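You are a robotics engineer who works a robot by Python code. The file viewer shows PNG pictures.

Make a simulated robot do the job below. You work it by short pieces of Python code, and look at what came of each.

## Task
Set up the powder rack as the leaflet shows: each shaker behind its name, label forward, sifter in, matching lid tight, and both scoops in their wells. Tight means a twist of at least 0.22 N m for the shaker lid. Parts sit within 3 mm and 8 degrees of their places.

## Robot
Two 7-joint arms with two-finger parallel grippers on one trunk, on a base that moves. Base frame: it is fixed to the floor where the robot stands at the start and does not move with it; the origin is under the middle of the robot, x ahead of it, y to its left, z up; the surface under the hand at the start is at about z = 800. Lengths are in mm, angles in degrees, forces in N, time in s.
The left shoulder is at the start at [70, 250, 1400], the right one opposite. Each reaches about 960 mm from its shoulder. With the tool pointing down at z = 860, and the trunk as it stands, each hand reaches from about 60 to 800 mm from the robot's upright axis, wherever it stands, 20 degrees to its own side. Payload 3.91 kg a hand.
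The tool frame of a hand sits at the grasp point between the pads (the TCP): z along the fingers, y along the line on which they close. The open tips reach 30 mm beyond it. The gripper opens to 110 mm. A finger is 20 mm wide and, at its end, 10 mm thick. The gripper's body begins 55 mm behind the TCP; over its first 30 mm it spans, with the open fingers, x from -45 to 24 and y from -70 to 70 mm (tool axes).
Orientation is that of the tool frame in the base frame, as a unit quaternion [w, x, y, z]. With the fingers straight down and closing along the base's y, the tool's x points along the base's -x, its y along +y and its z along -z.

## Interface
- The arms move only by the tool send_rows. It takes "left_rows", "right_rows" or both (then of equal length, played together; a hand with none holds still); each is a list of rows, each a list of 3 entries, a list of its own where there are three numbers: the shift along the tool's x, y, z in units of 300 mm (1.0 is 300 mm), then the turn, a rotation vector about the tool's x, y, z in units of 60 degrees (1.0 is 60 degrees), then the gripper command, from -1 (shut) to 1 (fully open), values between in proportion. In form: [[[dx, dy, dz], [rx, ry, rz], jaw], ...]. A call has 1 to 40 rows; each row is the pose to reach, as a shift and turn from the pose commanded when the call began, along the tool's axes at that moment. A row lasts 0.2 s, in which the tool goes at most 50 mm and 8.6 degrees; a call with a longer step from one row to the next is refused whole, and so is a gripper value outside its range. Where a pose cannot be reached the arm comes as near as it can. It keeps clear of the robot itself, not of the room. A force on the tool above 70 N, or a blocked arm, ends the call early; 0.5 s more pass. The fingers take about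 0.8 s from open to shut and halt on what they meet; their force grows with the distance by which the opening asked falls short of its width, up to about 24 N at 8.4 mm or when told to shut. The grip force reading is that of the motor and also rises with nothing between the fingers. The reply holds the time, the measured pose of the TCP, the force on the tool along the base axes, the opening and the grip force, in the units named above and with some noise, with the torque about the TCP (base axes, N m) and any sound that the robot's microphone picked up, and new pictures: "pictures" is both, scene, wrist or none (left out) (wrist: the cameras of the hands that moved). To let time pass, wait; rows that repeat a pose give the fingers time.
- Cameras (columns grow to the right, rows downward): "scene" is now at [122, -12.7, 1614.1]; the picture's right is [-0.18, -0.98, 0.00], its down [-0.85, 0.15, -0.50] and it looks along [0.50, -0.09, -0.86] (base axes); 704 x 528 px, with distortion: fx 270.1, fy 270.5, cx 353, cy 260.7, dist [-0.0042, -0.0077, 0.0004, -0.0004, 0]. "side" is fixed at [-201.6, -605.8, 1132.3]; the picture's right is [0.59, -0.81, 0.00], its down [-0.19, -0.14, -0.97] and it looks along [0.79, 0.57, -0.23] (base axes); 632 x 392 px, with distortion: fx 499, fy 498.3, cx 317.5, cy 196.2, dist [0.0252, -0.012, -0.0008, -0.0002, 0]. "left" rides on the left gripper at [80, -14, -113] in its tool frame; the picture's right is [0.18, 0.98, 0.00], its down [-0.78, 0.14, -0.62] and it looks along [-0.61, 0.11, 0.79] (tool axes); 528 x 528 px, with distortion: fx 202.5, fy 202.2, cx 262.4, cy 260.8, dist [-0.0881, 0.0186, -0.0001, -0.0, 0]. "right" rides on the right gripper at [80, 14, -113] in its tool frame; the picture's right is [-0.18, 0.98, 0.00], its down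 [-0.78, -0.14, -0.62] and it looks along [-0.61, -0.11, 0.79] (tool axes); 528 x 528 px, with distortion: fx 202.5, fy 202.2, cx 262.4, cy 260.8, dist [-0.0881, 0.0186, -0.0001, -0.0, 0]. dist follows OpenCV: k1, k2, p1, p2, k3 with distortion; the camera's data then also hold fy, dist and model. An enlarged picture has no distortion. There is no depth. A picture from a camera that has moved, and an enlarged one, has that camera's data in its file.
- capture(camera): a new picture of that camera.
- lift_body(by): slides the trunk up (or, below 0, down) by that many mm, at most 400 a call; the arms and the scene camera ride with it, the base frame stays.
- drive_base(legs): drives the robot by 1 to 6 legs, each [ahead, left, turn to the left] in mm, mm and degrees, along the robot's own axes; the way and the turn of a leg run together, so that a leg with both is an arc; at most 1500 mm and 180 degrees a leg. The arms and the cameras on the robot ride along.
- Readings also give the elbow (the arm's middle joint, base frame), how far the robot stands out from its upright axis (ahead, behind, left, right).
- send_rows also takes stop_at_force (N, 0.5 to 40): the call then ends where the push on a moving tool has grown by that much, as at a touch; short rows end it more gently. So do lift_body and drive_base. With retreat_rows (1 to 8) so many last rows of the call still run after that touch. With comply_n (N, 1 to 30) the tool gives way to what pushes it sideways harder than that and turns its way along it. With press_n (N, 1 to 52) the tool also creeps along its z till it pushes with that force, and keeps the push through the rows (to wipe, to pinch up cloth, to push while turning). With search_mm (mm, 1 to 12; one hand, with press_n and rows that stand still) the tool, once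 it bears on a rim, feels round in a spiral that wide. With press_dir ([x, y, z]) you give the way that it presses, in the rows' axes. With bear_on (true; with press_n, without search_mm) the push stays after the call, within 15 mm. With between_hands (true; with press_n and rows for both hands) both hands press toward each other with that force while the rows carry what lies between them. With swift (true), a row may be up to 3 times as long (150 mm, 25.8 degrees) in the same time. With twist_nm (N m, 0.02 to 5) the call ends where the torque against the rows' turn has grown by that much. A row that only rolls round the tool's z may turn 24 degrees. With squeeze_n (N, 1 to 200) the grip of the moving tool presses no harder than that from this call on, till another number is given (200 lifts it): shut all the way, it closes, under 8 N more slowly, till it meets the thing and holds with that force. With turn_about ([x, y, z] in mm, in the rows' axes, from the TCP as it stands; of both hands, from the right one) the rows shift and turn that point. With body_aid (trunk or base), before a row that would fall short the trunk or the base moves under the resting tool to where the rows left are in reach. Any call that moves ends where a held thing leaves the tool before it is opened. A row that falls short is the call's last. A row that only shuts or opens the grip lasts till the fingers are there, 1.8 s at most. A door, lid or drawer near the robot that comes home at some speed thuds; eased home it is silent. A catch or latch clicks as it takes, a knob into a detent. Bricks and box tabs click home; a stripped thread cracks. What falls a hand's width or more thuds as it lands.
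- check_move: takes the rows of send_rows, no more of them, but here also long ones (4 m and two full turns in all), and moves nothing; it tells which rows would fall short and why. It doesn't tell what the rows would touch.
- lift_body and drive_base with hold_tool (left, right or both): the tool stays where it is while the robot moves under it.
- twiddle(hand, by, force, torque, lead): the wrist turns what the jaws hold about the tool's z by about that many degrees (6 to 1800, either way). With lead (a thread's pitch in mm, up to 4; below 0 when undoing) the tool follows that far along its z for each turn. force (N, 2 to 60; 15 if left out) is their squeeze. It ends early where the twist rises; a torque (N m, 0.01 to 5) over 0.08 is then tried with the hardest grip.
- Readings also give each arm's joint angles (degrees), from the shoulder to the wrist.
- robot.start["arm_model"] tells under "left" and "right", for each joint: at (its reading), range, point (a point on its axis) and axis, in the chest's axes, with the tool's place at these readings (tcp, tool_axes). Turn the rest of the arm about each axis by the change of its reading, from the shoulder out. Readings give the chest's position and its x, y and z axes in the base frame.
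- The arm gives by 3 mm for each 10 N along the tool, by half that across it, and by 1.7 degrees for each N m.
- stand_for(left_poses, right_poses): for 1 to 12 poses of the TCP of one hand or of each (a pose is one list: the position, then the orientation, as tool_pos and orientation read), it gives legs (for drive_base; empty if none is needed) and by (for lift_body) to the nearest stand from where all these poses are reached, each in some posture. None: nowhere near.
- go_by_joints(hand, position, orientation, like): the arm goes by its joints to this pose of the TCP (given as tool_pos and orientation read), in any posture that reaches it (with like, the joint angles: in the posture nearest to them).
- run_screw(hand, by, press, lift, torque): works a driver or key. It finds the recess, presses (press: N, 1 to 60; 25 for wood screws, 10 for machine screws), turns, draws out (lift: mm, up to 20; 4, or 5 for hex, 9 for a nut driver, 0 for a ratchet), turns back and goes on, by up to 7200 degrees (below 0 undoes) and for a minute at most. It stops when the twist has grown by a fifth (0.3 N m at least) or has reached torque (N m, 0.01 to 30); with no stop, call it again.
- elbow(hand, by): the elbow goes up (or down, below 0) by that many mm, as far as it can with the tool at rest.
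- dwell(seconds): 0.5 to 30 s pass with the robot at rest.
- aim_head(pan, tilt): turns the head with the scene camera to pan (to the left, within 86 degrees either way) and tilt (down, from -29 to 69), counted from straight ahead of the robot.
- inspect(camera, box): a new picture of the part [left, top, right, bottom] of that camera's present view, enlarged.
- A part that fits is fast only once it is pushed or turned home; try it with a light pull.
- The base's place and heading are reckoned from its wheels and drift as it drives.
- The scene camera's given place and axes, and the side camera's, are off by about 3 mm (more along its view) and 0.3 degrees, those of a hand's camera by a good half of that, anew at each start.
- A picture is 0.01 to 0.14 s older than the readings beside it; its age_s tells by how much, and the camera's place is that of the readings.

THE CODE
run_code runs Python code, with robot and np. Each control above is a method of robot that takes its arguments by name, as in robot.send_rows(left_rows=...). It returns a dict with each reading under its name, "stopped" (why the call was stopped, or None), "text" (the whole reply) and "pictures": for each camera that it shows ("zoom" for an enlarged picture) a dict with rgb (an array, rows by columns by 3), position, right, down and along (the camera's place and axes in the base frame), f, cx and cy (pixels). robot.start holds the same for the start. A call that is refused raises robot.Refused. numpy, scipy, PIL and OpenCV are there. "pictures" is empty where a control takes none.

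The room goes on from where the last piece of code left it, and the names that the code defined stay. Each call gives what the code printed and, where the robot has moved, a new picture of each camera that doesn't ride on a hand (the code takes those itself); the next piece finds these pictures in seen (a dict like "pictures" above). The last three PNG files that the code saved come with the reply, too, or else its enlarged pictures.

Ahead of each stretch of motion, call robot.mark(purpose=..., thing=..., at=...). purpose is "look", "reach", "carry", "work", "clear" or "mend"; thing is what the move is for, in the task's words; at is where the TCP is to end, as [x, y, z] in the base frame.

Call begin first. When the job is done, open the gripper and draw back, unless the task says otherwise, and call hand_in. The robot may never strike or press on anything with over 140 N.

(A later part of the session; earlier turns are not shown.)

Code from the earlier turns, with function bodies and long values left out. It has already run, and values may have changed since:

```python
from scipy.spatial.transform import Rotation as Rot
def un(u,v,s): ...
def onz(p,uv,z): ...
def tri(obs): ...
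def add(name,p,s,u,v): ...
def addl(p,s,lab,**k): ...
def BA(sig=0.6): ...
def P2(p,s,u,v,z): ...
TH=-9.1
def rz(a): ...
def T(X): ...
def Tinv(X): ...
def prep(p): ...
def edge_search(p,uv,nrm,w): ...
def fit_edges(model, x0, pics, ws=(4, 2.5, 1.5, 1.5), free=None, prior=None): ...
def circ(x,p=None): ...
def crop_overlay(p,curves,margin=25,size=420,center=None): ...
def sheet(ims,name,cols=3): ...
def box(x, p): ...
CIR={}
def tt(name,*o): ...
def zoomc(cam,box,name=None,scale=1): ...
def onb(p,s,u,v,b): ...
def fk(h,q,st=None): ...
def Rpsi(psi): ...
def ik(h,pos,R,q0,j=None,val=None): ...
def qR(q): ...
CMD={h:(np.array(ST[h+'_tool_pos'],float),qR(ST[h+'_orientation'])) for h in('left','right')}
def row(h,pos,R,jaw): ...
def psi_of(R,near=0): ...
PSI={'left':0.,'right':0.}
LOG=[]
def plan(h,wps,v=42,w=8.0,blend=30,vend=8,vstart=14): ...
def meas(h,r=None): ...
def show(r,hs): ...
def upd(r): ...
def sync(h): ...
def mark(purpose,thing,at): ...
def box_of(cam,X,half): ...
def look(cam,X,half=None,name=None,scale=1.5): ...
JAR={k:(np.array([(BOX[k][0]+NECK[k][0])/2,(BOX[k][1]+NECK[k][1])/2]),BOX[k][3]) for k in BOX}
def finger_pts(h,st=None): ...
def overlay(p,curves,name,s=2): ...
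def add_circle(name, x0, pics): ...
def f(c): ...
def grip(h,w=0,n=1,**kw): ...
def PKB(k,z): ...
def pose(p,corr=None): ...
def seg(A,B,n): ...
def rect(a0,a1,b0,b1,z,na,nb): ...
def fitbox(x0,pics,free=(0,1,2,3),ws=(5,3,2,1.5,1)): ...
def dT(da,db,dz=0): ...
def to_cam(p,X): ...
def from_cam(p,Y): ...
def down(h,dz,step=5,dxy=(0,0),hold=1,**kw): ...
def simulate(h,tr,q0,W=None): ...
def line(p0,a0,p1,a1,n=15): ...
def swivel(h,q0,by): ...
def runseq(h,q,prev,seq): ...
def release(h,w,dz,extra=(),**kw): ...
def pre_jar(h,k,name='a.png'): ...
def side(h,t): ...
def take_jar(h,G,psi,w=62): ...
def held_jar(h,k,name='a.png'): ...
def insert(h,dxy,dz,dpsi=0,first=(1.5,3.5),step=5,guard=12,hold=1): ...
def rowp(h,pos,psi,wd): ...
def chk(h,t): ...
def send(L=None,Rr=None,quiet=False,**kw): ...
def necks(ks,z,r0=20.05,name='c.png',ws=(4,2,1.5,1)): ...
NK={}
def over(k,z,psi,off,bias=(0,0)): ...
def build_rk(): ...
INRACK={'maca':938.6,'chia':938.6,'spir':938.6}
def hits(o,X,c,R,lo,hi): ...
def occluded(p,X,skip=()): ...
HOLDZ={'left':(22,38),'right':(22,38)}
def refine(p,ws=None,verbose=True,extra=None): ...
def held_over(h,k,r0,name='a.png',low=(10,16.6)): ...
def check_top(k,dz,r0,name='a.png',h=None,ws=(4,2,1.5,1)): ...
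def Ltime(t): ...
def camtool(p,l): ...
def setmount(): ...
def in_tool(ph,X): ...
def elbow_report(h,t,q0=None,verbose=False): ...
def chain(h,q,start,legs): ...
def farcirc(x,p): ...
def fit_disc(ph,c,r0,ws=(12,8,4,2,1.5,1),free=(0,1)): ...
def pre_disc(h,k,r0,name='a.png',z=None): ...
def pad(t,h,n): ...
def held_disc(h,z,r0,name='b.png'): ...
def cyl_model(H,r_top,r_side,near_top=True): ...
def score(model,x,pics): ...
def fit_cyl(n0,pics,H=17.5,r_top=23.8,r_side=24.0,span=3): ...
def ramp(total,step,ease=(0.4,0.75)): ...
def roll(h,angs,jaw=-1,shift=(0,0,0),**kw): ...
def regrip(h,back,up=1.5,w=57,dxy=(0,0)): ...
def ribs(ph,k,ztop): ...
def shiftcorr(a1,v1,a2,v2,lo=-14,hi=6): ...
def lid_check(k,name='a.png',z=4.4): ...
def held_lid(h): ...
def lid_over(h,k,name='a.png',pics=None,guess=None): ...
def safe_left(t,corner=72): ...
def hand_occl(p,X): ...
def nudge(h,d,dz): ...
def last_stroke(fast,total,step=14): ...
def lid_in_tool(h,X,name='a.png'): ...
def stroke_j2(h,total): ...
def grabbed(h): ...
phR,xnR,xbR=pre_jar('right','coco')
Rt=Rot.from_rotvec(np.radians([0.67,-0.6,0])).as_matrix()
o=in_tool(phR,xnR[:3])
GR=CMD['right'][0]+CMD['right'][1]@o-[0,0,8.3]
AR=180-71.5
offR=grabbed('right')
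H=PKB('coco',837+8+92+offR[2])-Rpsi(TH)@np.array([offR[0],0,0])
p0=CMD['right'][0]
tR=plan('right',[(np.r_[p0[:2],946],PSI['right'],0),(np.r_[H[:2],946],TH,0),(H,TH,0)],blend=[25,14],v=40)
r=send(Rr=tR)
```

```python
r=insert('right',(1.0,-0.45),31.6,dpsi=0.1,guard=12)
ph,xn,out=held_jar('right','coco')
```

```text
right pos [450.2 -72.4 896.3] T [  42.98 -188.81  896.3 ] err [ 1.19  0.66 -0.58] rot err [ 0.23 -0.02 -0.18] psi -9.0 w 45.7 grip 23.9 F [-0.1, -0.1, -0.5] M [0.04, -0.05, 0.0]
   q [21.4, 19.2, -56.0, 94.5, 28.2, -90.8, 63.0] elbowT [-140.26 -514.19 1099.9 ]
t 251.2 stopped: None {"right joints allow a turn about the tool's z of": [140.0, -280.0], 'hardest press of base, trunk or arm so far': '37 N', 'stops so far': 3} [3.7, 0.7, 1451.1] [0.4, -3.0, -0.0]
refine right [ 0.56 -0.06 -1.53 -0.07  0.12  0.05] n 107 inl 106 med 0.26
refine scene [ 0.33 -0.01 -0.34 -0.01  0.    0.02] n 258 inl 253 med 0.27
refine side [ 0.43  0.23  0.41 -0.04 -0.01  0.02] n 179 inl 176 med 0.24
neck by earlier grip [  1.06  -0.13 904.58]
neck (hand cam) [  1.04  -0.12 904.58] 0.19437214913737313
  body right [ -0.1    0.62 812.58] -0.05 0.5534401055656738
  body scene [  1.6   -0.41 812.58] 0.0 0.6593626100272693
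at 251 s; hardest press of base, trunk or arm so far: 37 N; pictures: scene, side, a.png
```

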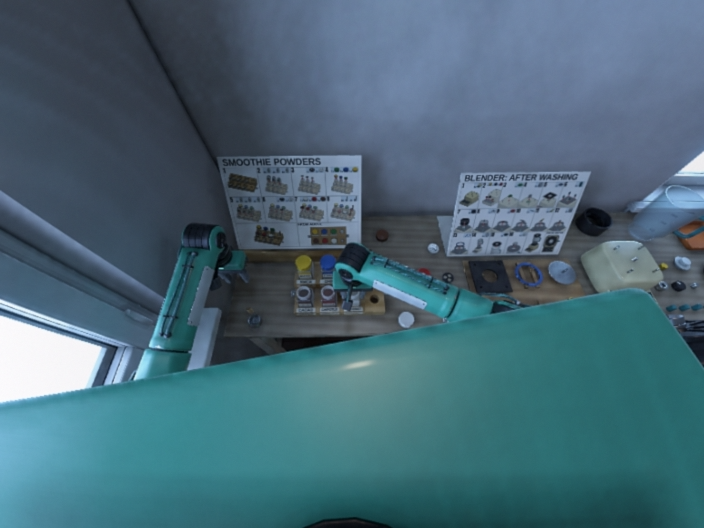

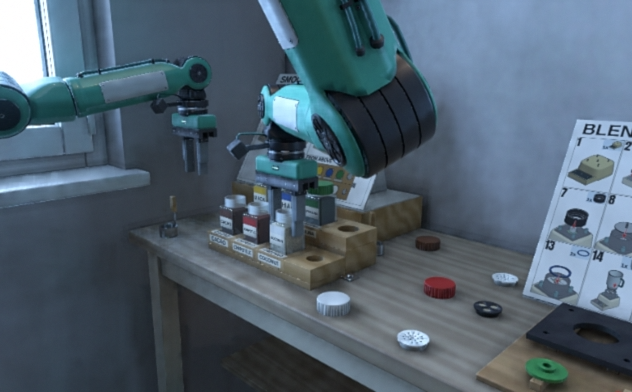

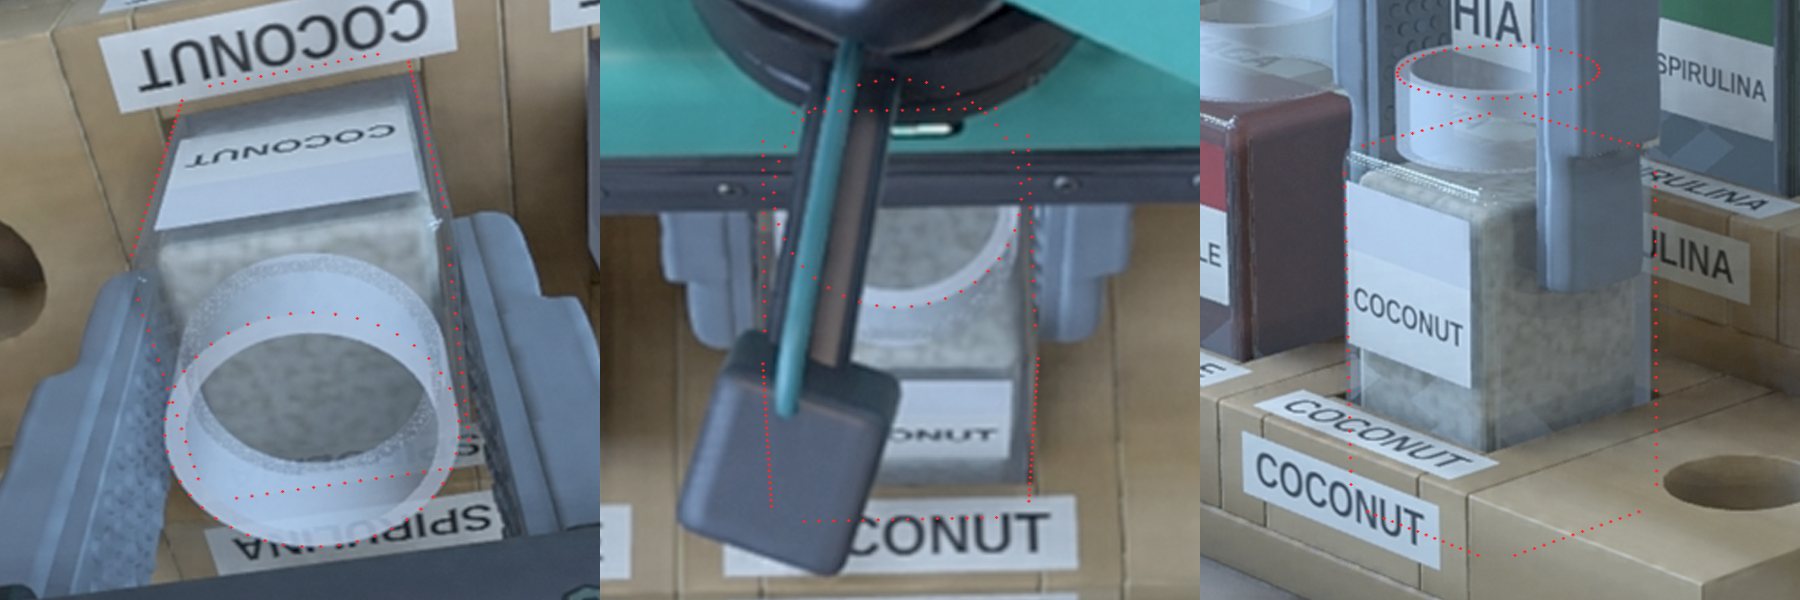

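```python
INRACK['coco']=904.6
c=CIR['ws2'][:2]; A=35
t=release('right',58,56,extra=[(Tinv([20,-300,952]),8,56),(np.r_[c,900],A,54),(np.r_[c,872],A,54)],blend=[10,50,25])
print(len(t),[(T(p).round(0).tolist(),round(a)) for p,a,w in t])
assert chk('right',t); elbow_report('right',t,verbose=True)
mark('reach','white sifter',np.r_[c,837])
r=send(Rr=t); assert not r['stopped']
o=pre_disc('right','ws2',20.1)
necks(['cacao','chip','coco'],904.6)
p=look('scene',Tinv([265,-40,965]),46,'b.png',2.2)
```

```text
15 [([42.0, -190.0, 897.0], -9), ([42.0, -190.0, 897.0], -9), ([42.0, -190.0, 912.0], -9), ([42.0, -190.0, 940.0], -9), ([36.0, -218.0, 953.0], -5), ([29.0, -257.0, 952.0], 1), ([21.0, -296.0, 949.0], 7), ([13.0, -335.0, 943.0], 13), ([4.0, -373.0, 933.0], 18), ([-4.0, -411.0, 923.0], 23), ([-11.0, -446.0, 914.0], 28), ([-17.0, -475.0, 907.0], 32), ([-22.0, -495.0, 896.0], 34), ([-23.0, -500.0, 881.0], 35), ([-23.0, -501.0, 872.0], 35)]
check right every row is in reach
right {'maxb': -514, 'minz': 1100, 'j6': -97, 'j7': (12, 64), 'j2': 19, 'corner': 278, 'end': array([-211., -757., 1252.]), 'q': array([  8.,  62., -57., 108.,  43., -61.,  12.])}
right pos [ 334.7 -369.2  870.4] T [ -24.12 -500.14  870.4 ] err [-1.06  0.88 -1.6 ] rot err [ 0.22  0.07 -0.2 ] psi 35.0 w 53.9 grip 0.0 F [-0.5, 0.1, 0.2] M [0.03, 0.01, -0.03]
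   q [8.5, 62.2, -57.7, 108.1, 42.5, -60.9, 13.3] elbowT [-209.46 -758.1  1251.9 ]
t 255.2 stopped: None {"right joints allow a turn about the tool's z of": [230.0, -200.0], 'hardest press of base, trunk or arm so far': '37 N', 'stops so far': 3} [3.2, -0.7, 1450.5] [0.4, -3.0, -0.0]
ws2 [ 336.06 -369.8   810.77   20.1 ] 0.16 in tool [-1.89 -0.72 58.76] free z [-2.29 -0.81 59.41] 0.15
refine scene [ 0.34 -0.11 -0.15 -0.01  0.    0.02] n 360 inl 355 med 0.29
refine side [ 0.22  0.08  0.29 -0.02  0.    0.01] n 133 inl 130 med 0.21
cacao [  0.02  -0.37 904.79] 0.18
chip [  0.36   0.85 904.68] 0.2
coco [  0.36   0.   904.63] 0.18
at 255 s; hardest press of base, trunk or arm so far: 37 N; pictures: scene, side, a.png, c.png, b.png
```

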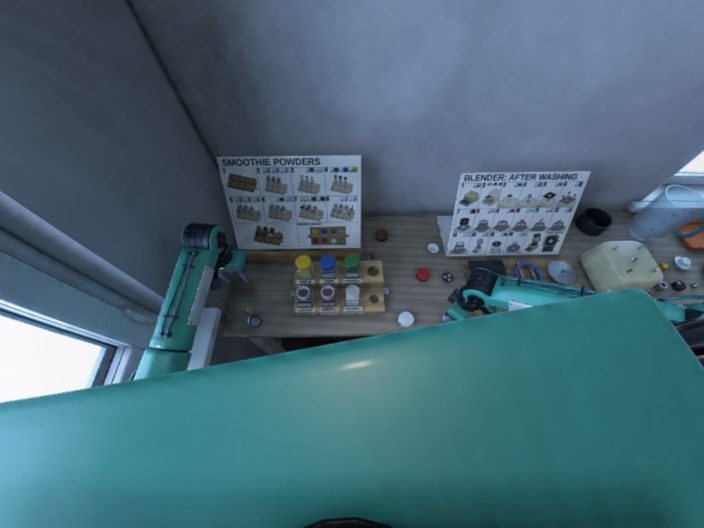

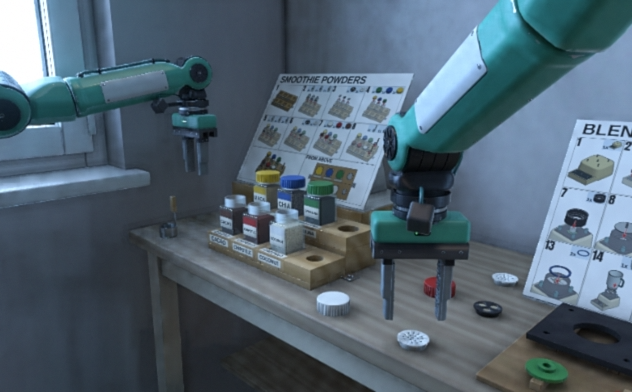

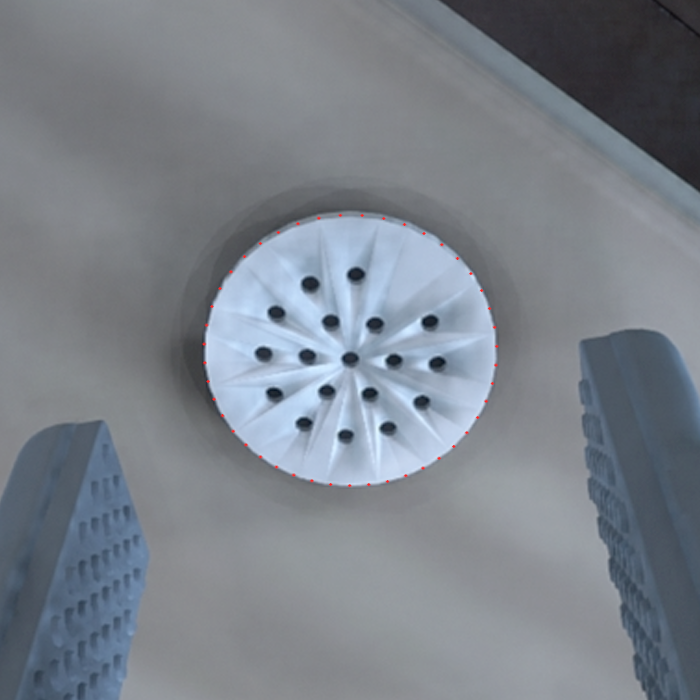

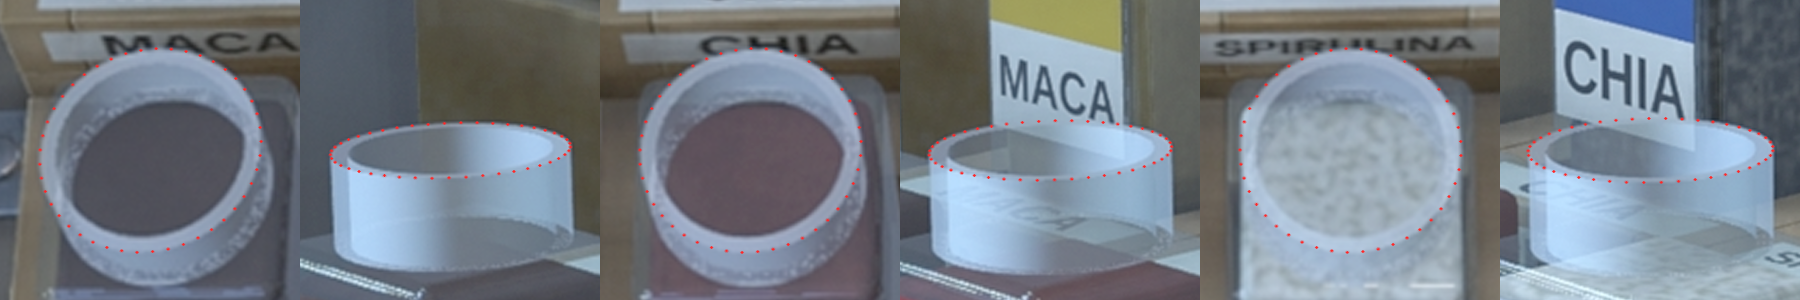

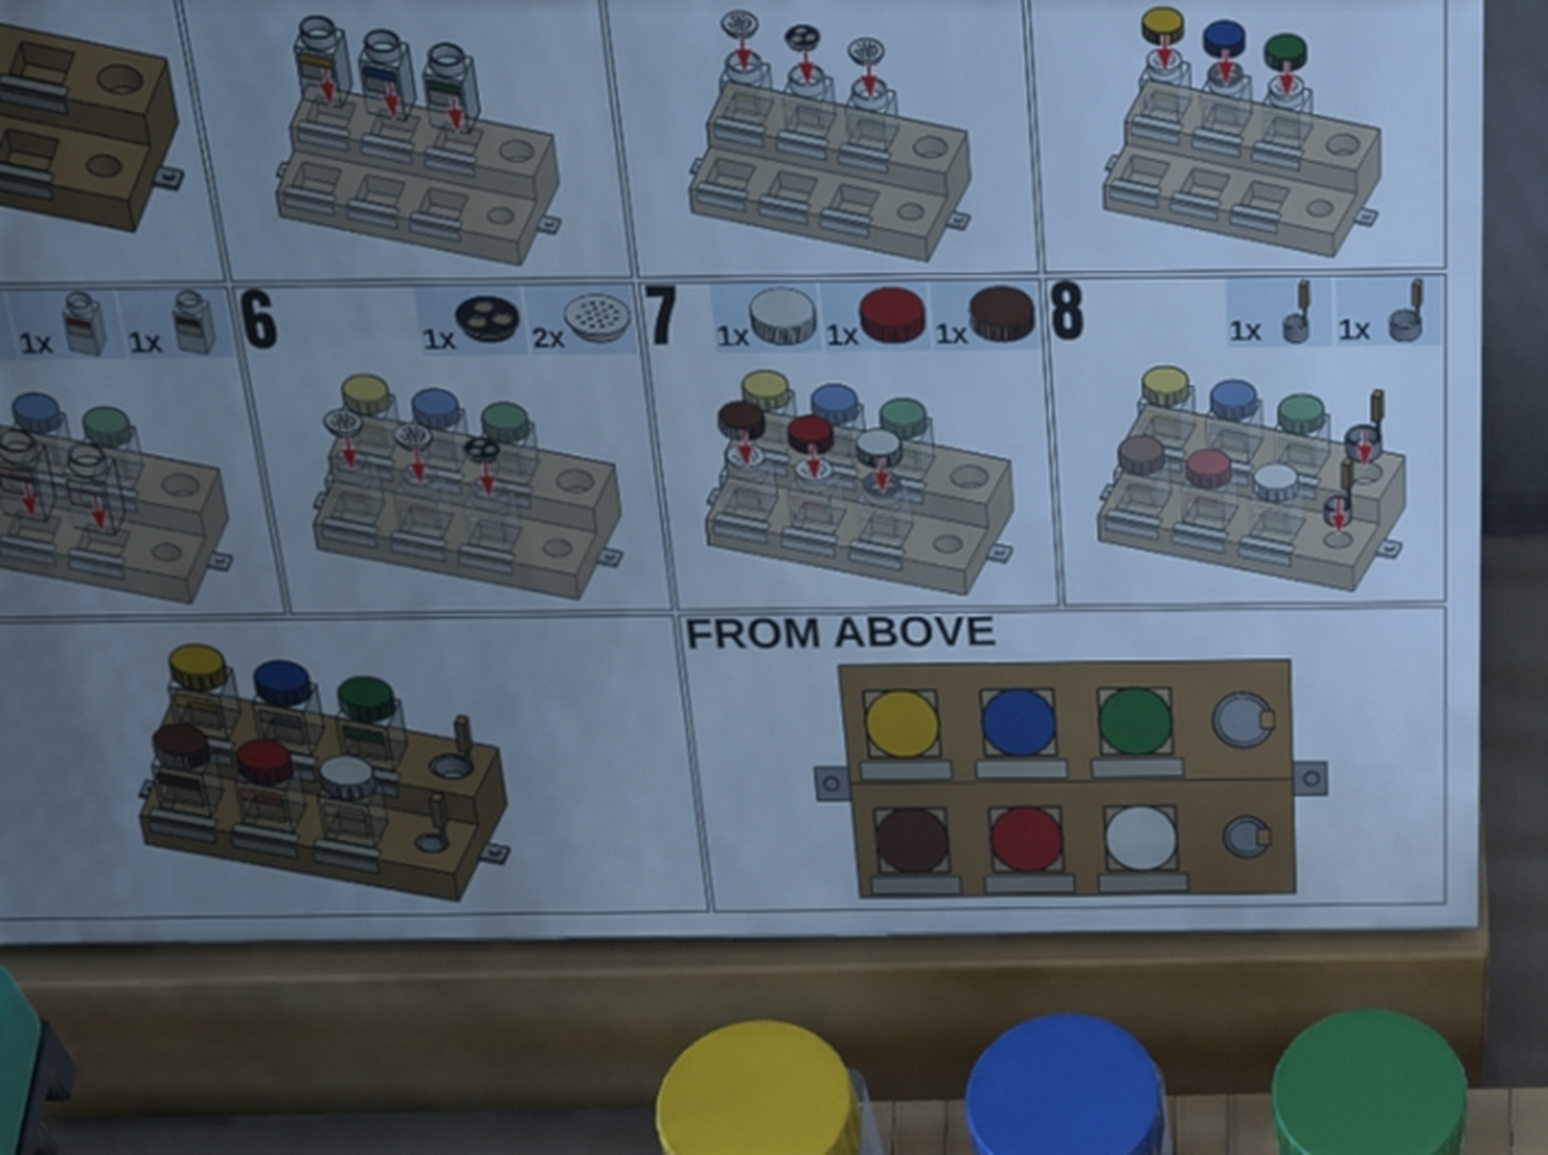

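```python
def take_disc(h,o,ztool,w):
    G=CMD[h][0]+CMD[h][1]@np.array([o[0],o[1],o[2]-ztool])
    r=send(**side(h,plan(h,[(G,PSI[h],w)],v=20)),quiet=True); assert not r['stopped']
    return grip(h)
r=take_disc('right',np.array([-2.0,-0.75,59.0]),26,52); assert 37<r['right_width']<41
HOLDZ['right']=(24,38); off=held_disc('right',810.7,20.1)
A=35; H=over('cacao',NK['cacao'][2]+14.5+off[2],A,off); p0=CMD['right'][0]
t=plan('right',[(np.r_[p0[:2],880],A,0),(Tinv([20,-300,968]),A,0),(np.r_[H[:2],968],A,0),(H,A,0)],blend=[30,60,18])
print(len(t),[(T(p).round(0).tolist(),round(a)) for p,a,w in t])
assert chk('right',t); o_,q_=elbow_report('right',t,verbose=True); assert o_['j2']>-3
mark('carry','white sifter',H-[0,0,11])
r=send(Rr=t); assert not r['stopped']
ph,ps,pd,n0=held_over('right','cacao',20.1)
```

```text
right pos [ 338.  -368.8  837.8] T [ -20.93 -499.22  837.8 ] err [ 0.18  0.74 -1.2 ] rot err [ 0.18 -0.18 -0.09] psi 35.0 w 38.6 grip 23.8 F [-0.2, 0.1, -0.2] M [0.02, 0.01, -0.01]
   q [8.2, 58.8, -58.5, 102.7, 41.2, -58.4, 11.6] elbowT [-208.75 -744.82 1234.  ]
t 257.4 stopped: None {"right joints allow a turn about the tool's z of": [230.0, -200.0], 'hardest press of base, trunk or arm so far': '37 N', 'stops so far': 3} [3.2, -0.7, 1450.5] [0.4, -3.0, -0.0]
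disc in tool [ 0.36  0.22 26.03] 0.25 | free z [-0.45 -0.01 27.16] 0.19
16 [([-21.0, -500.0, 855.0], 35), ([-19.0, -489.0, 881.0], 35), ([-12.0, -456.0, 899.0], 35), ([-4.0, -419.0, 916.0], 35), ([3.0, -382.0, 932.0], 35), ([11.0, -345.0, 948.0], 35), ([17.0, -306.0, 960.0], 35), ([22.0, -266.0, 967.0], 35), ([26.0, -225.0, 968.0], 35), ([30.0, -184.0, 968.0], 35), ([33.0, -143.0, 968.0], 35), ([36.0, -104.0, 968.0], 35), ([39.0, -73.0, 968.0], 35), ([41.0, -49.0, 967.0], 35), ([41.0, -38.0, 955.0], 35), ([42.0, -38.0, 946.0], 35)]
check right every row is in reach
right {'maxb': -390, 'minz': 1125, 'j6': -98, 'j7': (12, 30), 'j2': 3, 'corner': 166, 'end': array([ -73., -390., 1127.]), 'q': array([ 35.,   3., -67.,  82.,  33., -94.,  30.])}
right pos [472.4  78.1 945.5] T [ 41.1  -36.69 945.5 ] err [-0.22  1.28 -0.61] rot err [ 0.07 -0.22 -0.09] psi 35.0 w 38.6 grip 23.7 F [-0.1, 0.4, -0.9] M [-0.01, -0.01, -0.02]
   q [34.6, 3.5, -67.1, 83.3, 32.7, -94.1, 30.5] elbowT [ -73.78 -392.44 1125.4 ]
t 261.6 stopped: None {"right joints allow a turn about the tool's z of": [110.0, -220.0], 'hardest press of base, trunk or arm so far': '37 N', 'stops so far': 3} [3.9, 1.4, 1451.7] [0.4, -3.0, -0.0]
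refine right [ 0.34  0.32 -2.05 -0.01  0.16 -0.04] n 181 inl 178 med 0.27
refine scene [ 0.15 -0.03  0.11 -0.01 -0.01  0.02] n 220 inl 212 med 0.31
refine side [ 0.11  0.1   0.09  0.    0.   -0.  ] n 79 inl 78 med 0.21
held top by hand cam - neck [-1.    0.18 13.61]
  refit [-1.13 -0.02 13.61] 0.42
  fixed cams [-2.67 -0.19 14.71] 0.61
at 262 s; hardest press of base, trunk or arm so far: 37 N; pictures: scene, side, b.png, a.png
```

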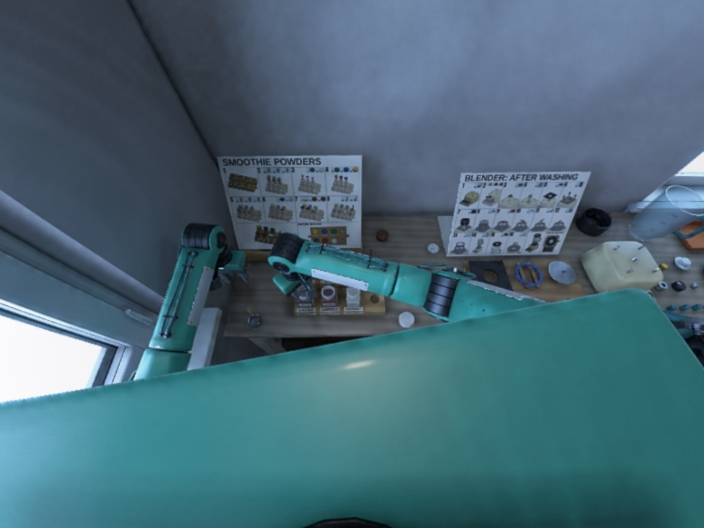

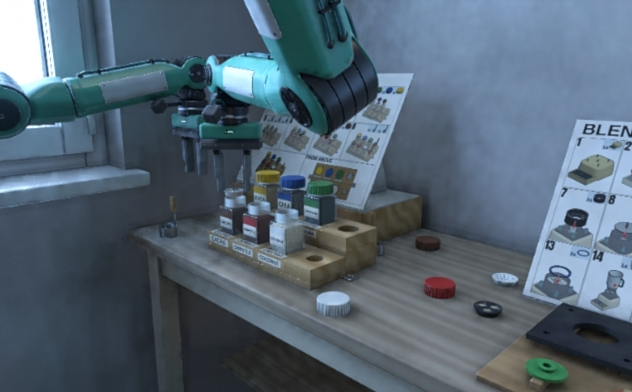

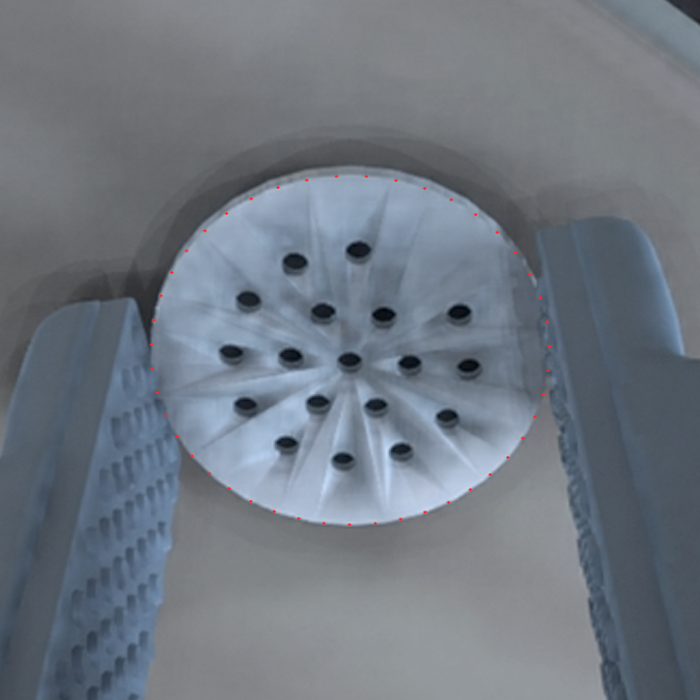

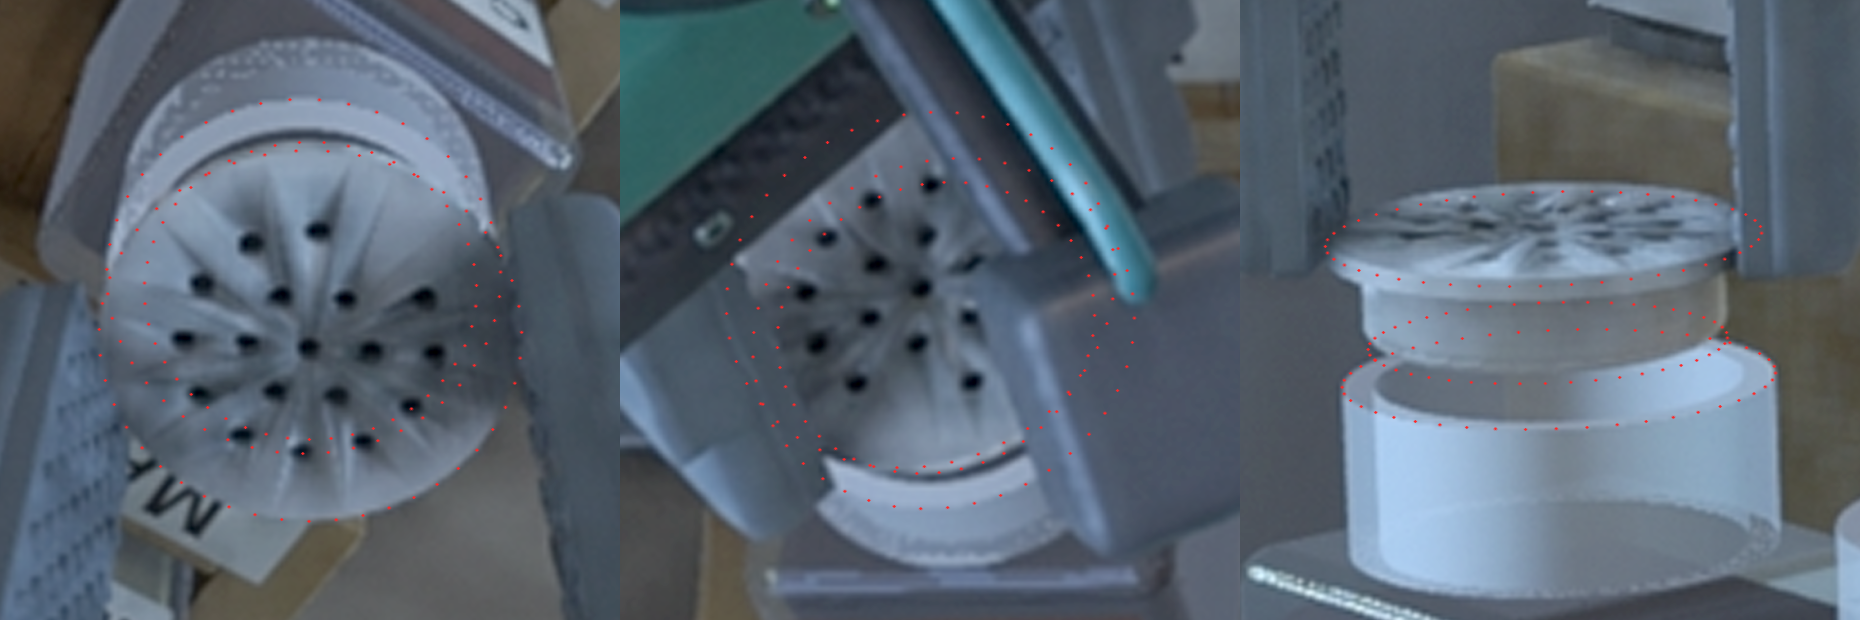

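```python
r=insert('right',(1.6,-0.05),11.0,first=(0.5,1.8),step=3,guard=6)
ph,ps,pd,n0=held_over('right','cacao',20.1)
```

```text
right pos [474.2  77.4 934.6] T [ 42.99 -37.1  934.6 ] err [ 0.01  0.88 -0.51] rot err [ 0.07 -0.22 -0.09] psi 35.0 w 38.6 grip 24.1 F [-0.8, -0.2, -0.4] M [0.02, -0.03, 0.0]
   q [34.3, 3.2, -67.4, 81.5, 32.3, -92.5, 29.8] elbowT [ -74.62 -394.8  1125.4 ]
t 263.2 stopped: None {"right joints allow a turn about the tool's z of": [110.0, -220.0], 'hardest press of base, trunk or arm so far': '37 N', 'stops so far': 3} [3.9, 1.4, 1451.7] [0.4, -3.0, -0.0]
refine right [ 0.07 -0.7  -1.78  0.07  0.18 -0.05] n 176 inl 175 med 0.29
refine scene [ 0.18 -0.04  0.03 -0.01 -0.01  0.02] n 211 inl 205 med 0.28
refine side [ 0.11  0.1   0.09  0.    0.   -0.  ] n 79 inl 78 med 0.21
held top by hand cam - neck [0.89 0.05 1.61]
  refit [ 0.92 -0.03  1.61] 0.28
  fixed cams [0.82 0.17 2.42] 0.46
at 263 s; hardest press of base, trunk or arm so far: 37 N; pictures: scene, side, a.png
```

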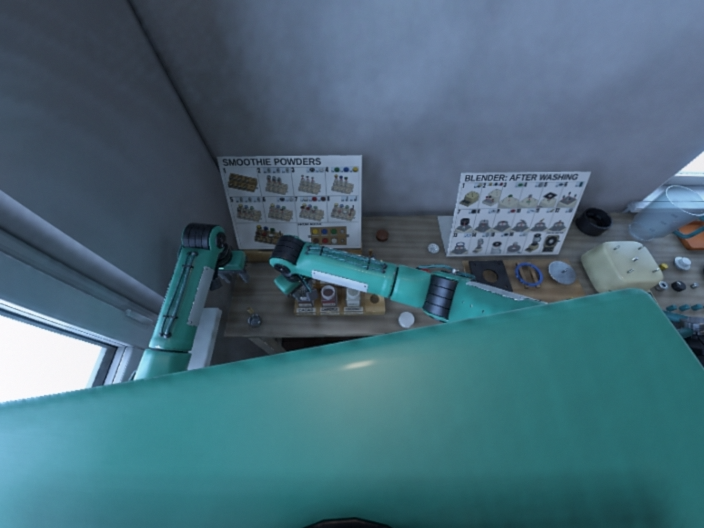

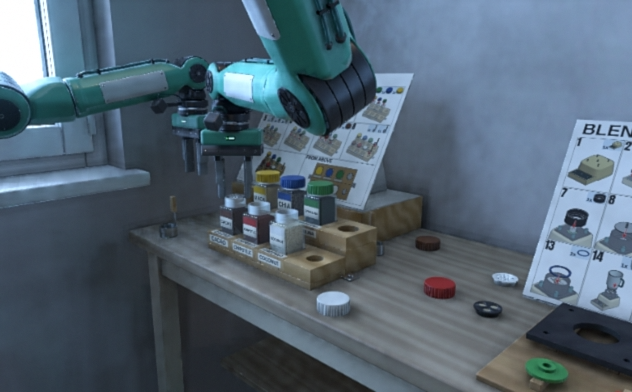

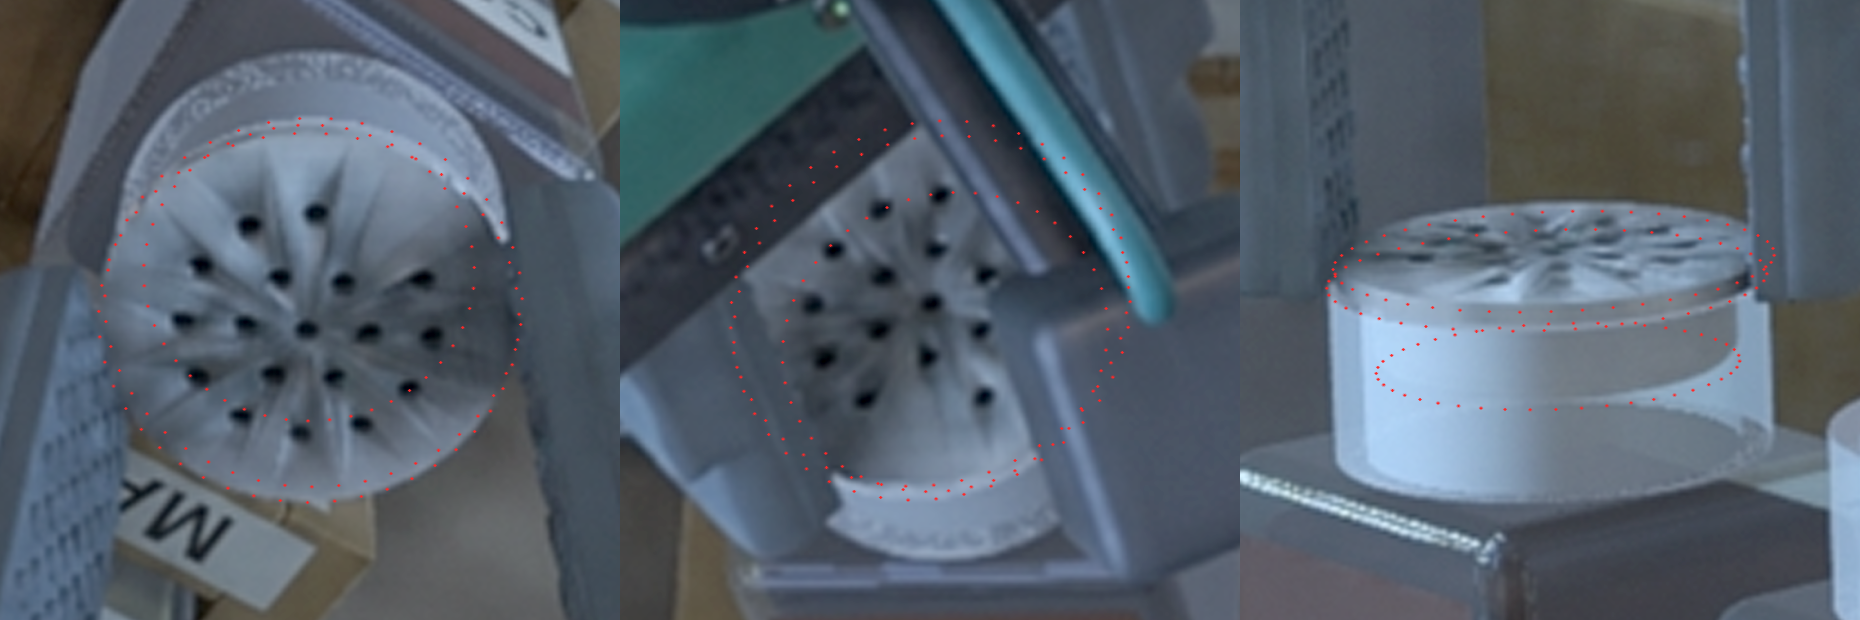

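```python
c=CIR['ws3'][:2]; A=80.9
t=release('right',52,28,extra=[(Tinv([42,-280,965]),50,54),(np.r_[c,915]+dT(-6,6),A,54),(np.r_[c,872],A,54)],blend=[8,60,30])
print(len(t),[(T(p).round(0).tolist(),round(a)) for p,a,w in t])
assert chk('right',t); elbow_report('right',t,verbose=True)
p1=look('scene',Tinv([250,-540,850]),30); p2=look('side',Tinv([250,-540,880]),50)
L_=np.array([Tinv([217+0.58*(z-801),-539,z]) for z in np.linspace(801,1000,30)]+[Tinv([217,b,801]) for b in np.linspace(-539,-620,12)])
sheet([crop_overlay(p1,[L_],60,700),crop_overlay(p2,[L_],60,700)],'a.png',2)
```

```text
20 [([43.0, -38.0, 935.0], 35), ([43.0, -38.0, 935.0], 35), ([43.0, -38.0, 950.0], 35), ([43.0, -55.0, 963.0], 36), ([43.0, -93.0, 964.0], 38), ([43.0, -133.0, 964.0], 41), ([42.0, -173.0, 964.0], 43), ([42.0, -212.0, 964.0], 46), ([45.0, -252.0, 964.0], 49), ([59.0, -289.0, 961.0], 52), ([82.0, -321.0, 955.0], 56), ([109.0, -349.0, 948.0], 60), ([136.0, -378.0, 942.0], 64), ([164.0, -406.0, 935.0], 69), ([191.0, -434.0, 928.0], 73), ([216.0, -461.0, 922.0], 77), ([236.0, -481.0, 913.0], 80), ([246.0, -491.0, 896.0], 81), ([249.0, -494.0, 881.0], 81), ([250.0, -495.0, 872.0], 81)]
check right every row is in reach
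right {'maxb': -389, 'minz': 1127, 'j6': -96, 'j7': (-63, 30), 'j2': 3, 'corner': 169, 'end': array([ -57., -632., 1218.]), 'q': array([ 41.,  40., -63.,  61.,  61., -66., -63.])}
at 263 s; hardest press of base, trunk or arm so far: 37 N; pictures: scene, side, a.png
```

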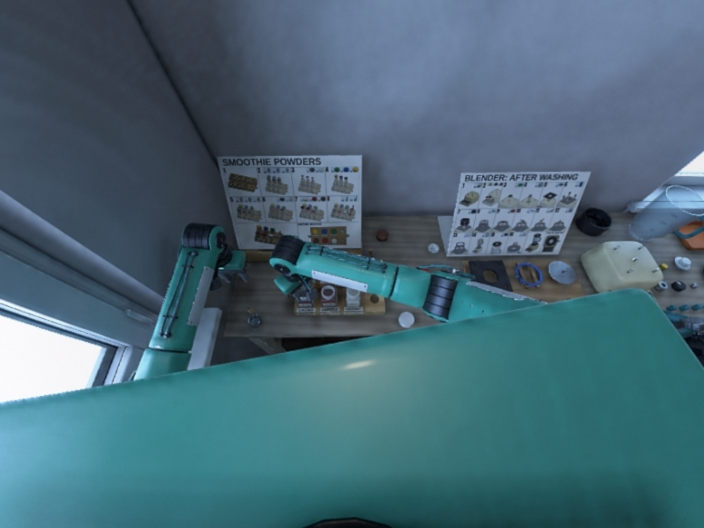

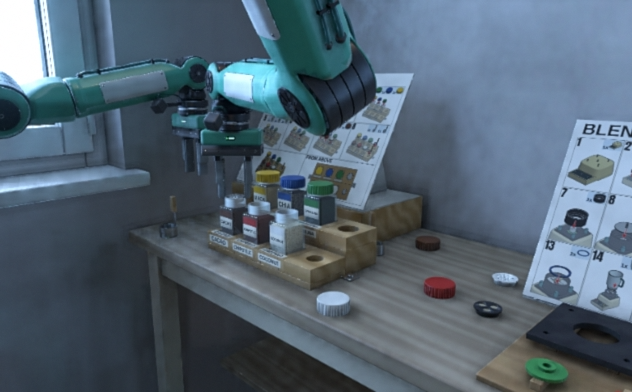

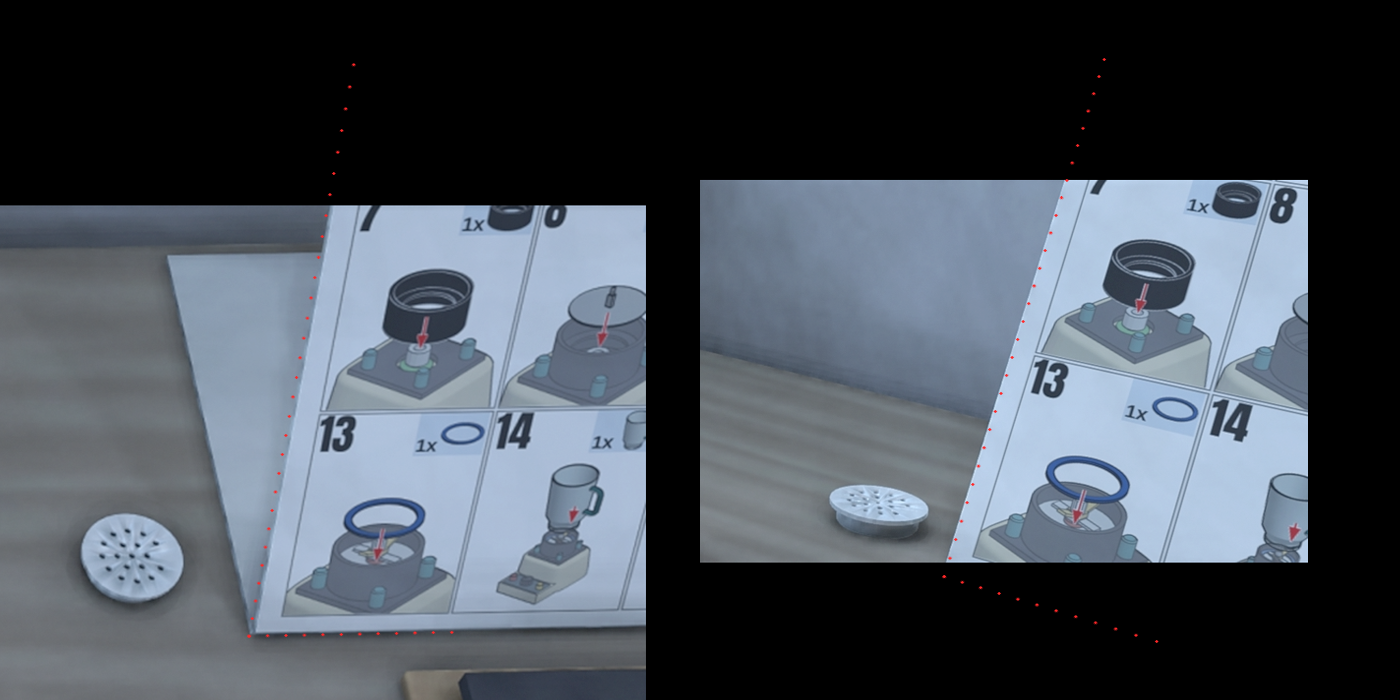

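```python
mark('reach','white sifter',np.r_[c,837])
r=send(Rr=t); assert not r['stopped']
INRACK['cacao']=906.6
o=pre_disc('right','ws3',20.1)
x=check_top('cacao',2,20.1,'b.png')
```

```text
right pos [ 604.7 -406.3  871.7] T [ 248.35 -494.07  871.7 ] err [-1.38  1.62 -0.3 ] rot err [ 0.06 -0.25  0.02] psi 80.9 w 53.2 grip 0.0 F [1.0, 0.3, -0.1] M [0.02, 0.0, 0.01]
   q [39.2, 41.0, -61.1, 63.6, 59.9, -66.9, -62.1] elbowT [ -61.87 -637.54 1213.9 ]
t 268.6 stopped: None {"right joints allow a turn about the tool's z of": [290.0, -110.0], 'hardest press of base, trunk or arm so far': '37 N', 'stops so far': 3} [5.3, -1.1, 1451.6] [0.4, -3.0, -0.0]
ws3 [ 607.44 -404.87  810.69   20.1 ] 0.14 in tool [-1.   -2.86 60.88] free z [-0.79 -2.81 60.51] 0.17
cacao top - neck [ 0.04 -0.24  1.96] 0.21
at 269 s; hardest press of base, trunk or arm so far: 37 N; pictures: scene, side, a.png, b.png
```

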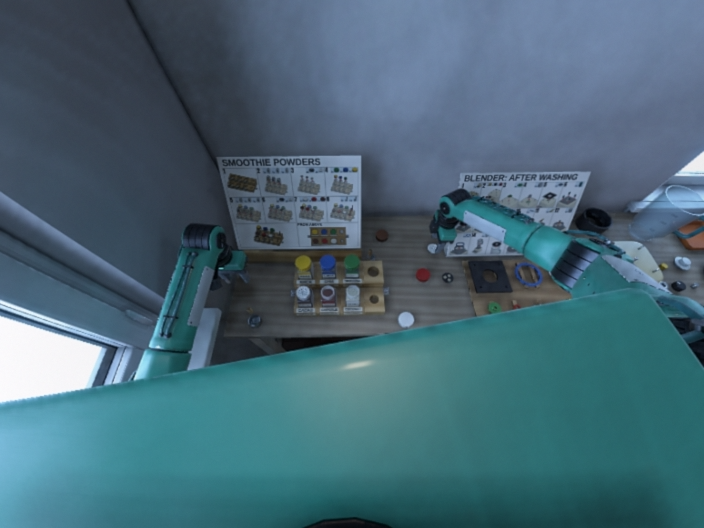

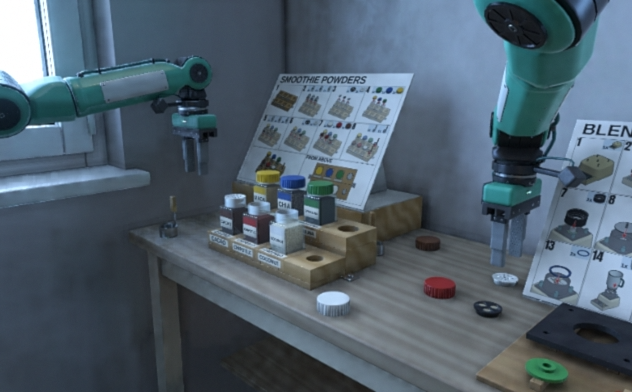

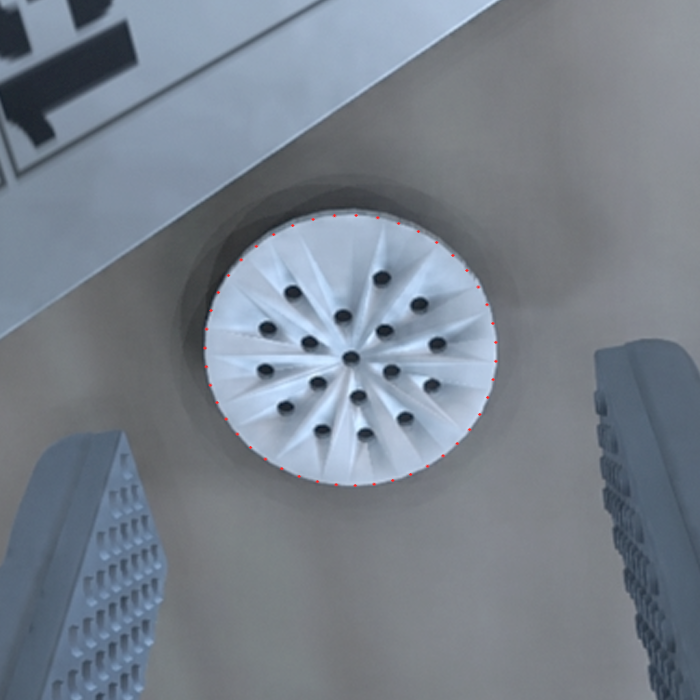

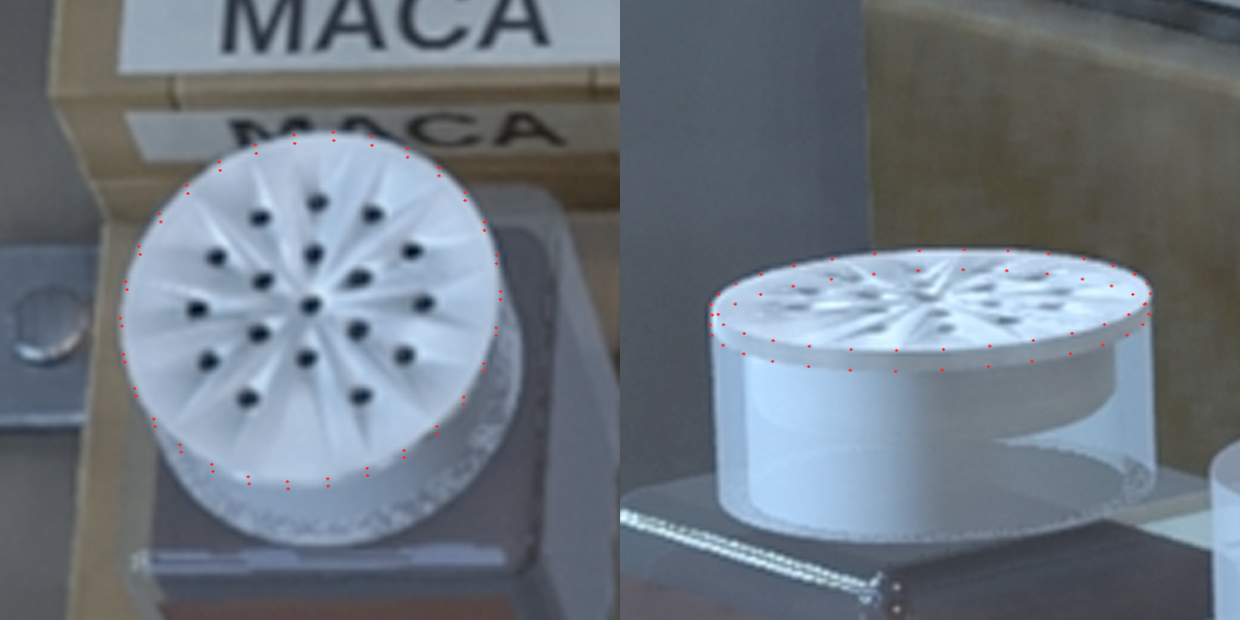

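```python
r=take_disc('right',np.array([-0.9,-2.85,60.6]),26,52); assert 37<r['right_width']<41
off=held_disc('right',810.7,20.1)
A=35; H=over('chip',NK['chip'][2]+14.5+off[2],A,off,bias=(0.6,0)); p0=CMD['right'][0]
t=plan('right',[(np.r_[p0[:2],895],80.9,0),(Tinv([42,-290,968]),48,0),(np.r_[H[:2],968],A,0),(H,A,0)],blend=[35,60,18])
print(len(t),[(T(p).round(0).tolist(),round(a)) for p,a,w in t])
assert chk('right',t); o_,q_=elbow_report('right',t,verbose=True); assert o_['j2']>-3
mark('carry','white sifter',H-[0,0,11])
r=send(Rr=t); assert not r['stopped']
ph,ps,pd,n0=held_over('right','chip',20.1)
```

```text
right pos [ 608.1 -406.4  835.4] T [ 251.72 -493.63  835.4 ] err [-0.93  1.08 -2.  ] rot err [ 0.16 -0.01  0.34] psi 80.9 w 38.4 grip 23.9 F [-0.9, -0.1, -0.7] M [0.0, -0.04, 0.01]
   q [39.5, 37.1, -62.7, 55.3, 60.9, -62.9, -65.6] elbowT [ -51.43 -612.27 1205.6 ]
t 270.7 stopped: None {"right joints allow a turn about the tool's z of": [290.0, -110.0], 'hardest press of base, trunk or arm so far': '37 N', 'stops so far': 3} [5.3, -1.0, 1451.9] [0.4, -3.0, -0.0]
disc in tool [ 0.73  0.03 25.66] 0.21 | free z [ 0.56  0.   25.89] 0.2
16 [([253.0, -495.0, 853.0], 81), ([250.0, -492.0, 882.0], 80), ([227.0, -470.0, 904.0], 77), ([198.0, -442.0, 914.0], 72), ([170.0, -414.0, 924.0], 68), ([141.0, -386.0, 934.0], 63), ([112.0, -358.0, 944.0], 59), ([83.0, -330.0, 954.0], 54), ([59.0, -298.0, 962.0], 50), ([45.0, -259.0, 967.0], 46), ([42.0, -218.0, 968.0], 43), ([43.0, -179.0, 968.0], 40), ([43.0, -147.0, 968.0], 38), ([43.0, -122.0, 967.0], 36), ([43.0, -112.0, 954.0], 35), ([43.0, -112.0, 945.0], 35)]
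check right every row is in reach
right {'maxb': -463, 'minz': 1126, 'j6': -97, 'j7': (-64, 29), 'j2': 13, 'corner': 194, 'end': array([ -75., -463., 1126.]), 'q': array([ 33.,  13., -66.,  92.,  35., -94.,  29.])}
right pos [462.7   2.4 944.5] T [  43.49 -112.97  944.5 ] err [ 0.29 -1.01 -0.5 ] rot err [-0.18  0.18 -0.09] psi 35.0 w 38.4 grip 23.8 F [-0.9, -0.1, 1.2] M [-0.01, 0.02, 0.02]
   q [32.5, 13.5, -65.9, 92.8, 34.8, -94.5, 29.4] elbowT [ -79.82 -463.49 1123.9 ]
t 275.2 stopped: None {"right joints allow a turn about the tool's z of": [150.0, -230.0], 'hardest press of base, trunk or arm so far': '37 N', 'stops so far': 3} [4.7, 1.3, 1450.8] [0.4, -3.0, -0.0]
refine right [ 0.68 -1.45 -0.66  0.1   0.03  0.09] n 234 inl 232 med 0.28
refine scene [ 0.23 -0.05 -0.08 -0.01 -0.    0.02] n 243 inl 236 med 0.29
refine side [ 0.27  0.18  0.32 -0.02  0.    0.01] n 151 inl 148 med 0.23
held top by hand cam - neck [-0.31 -0.52 13.59]
  refit [-0.47 -0.68 13.59] 0.48
  fixed cams [-0.76 -0.67 12.98] 0.44
at 275 s; hardest press of base, trunk or arm so far: 37 N; pictures: scene, side, b.png, a.png
```

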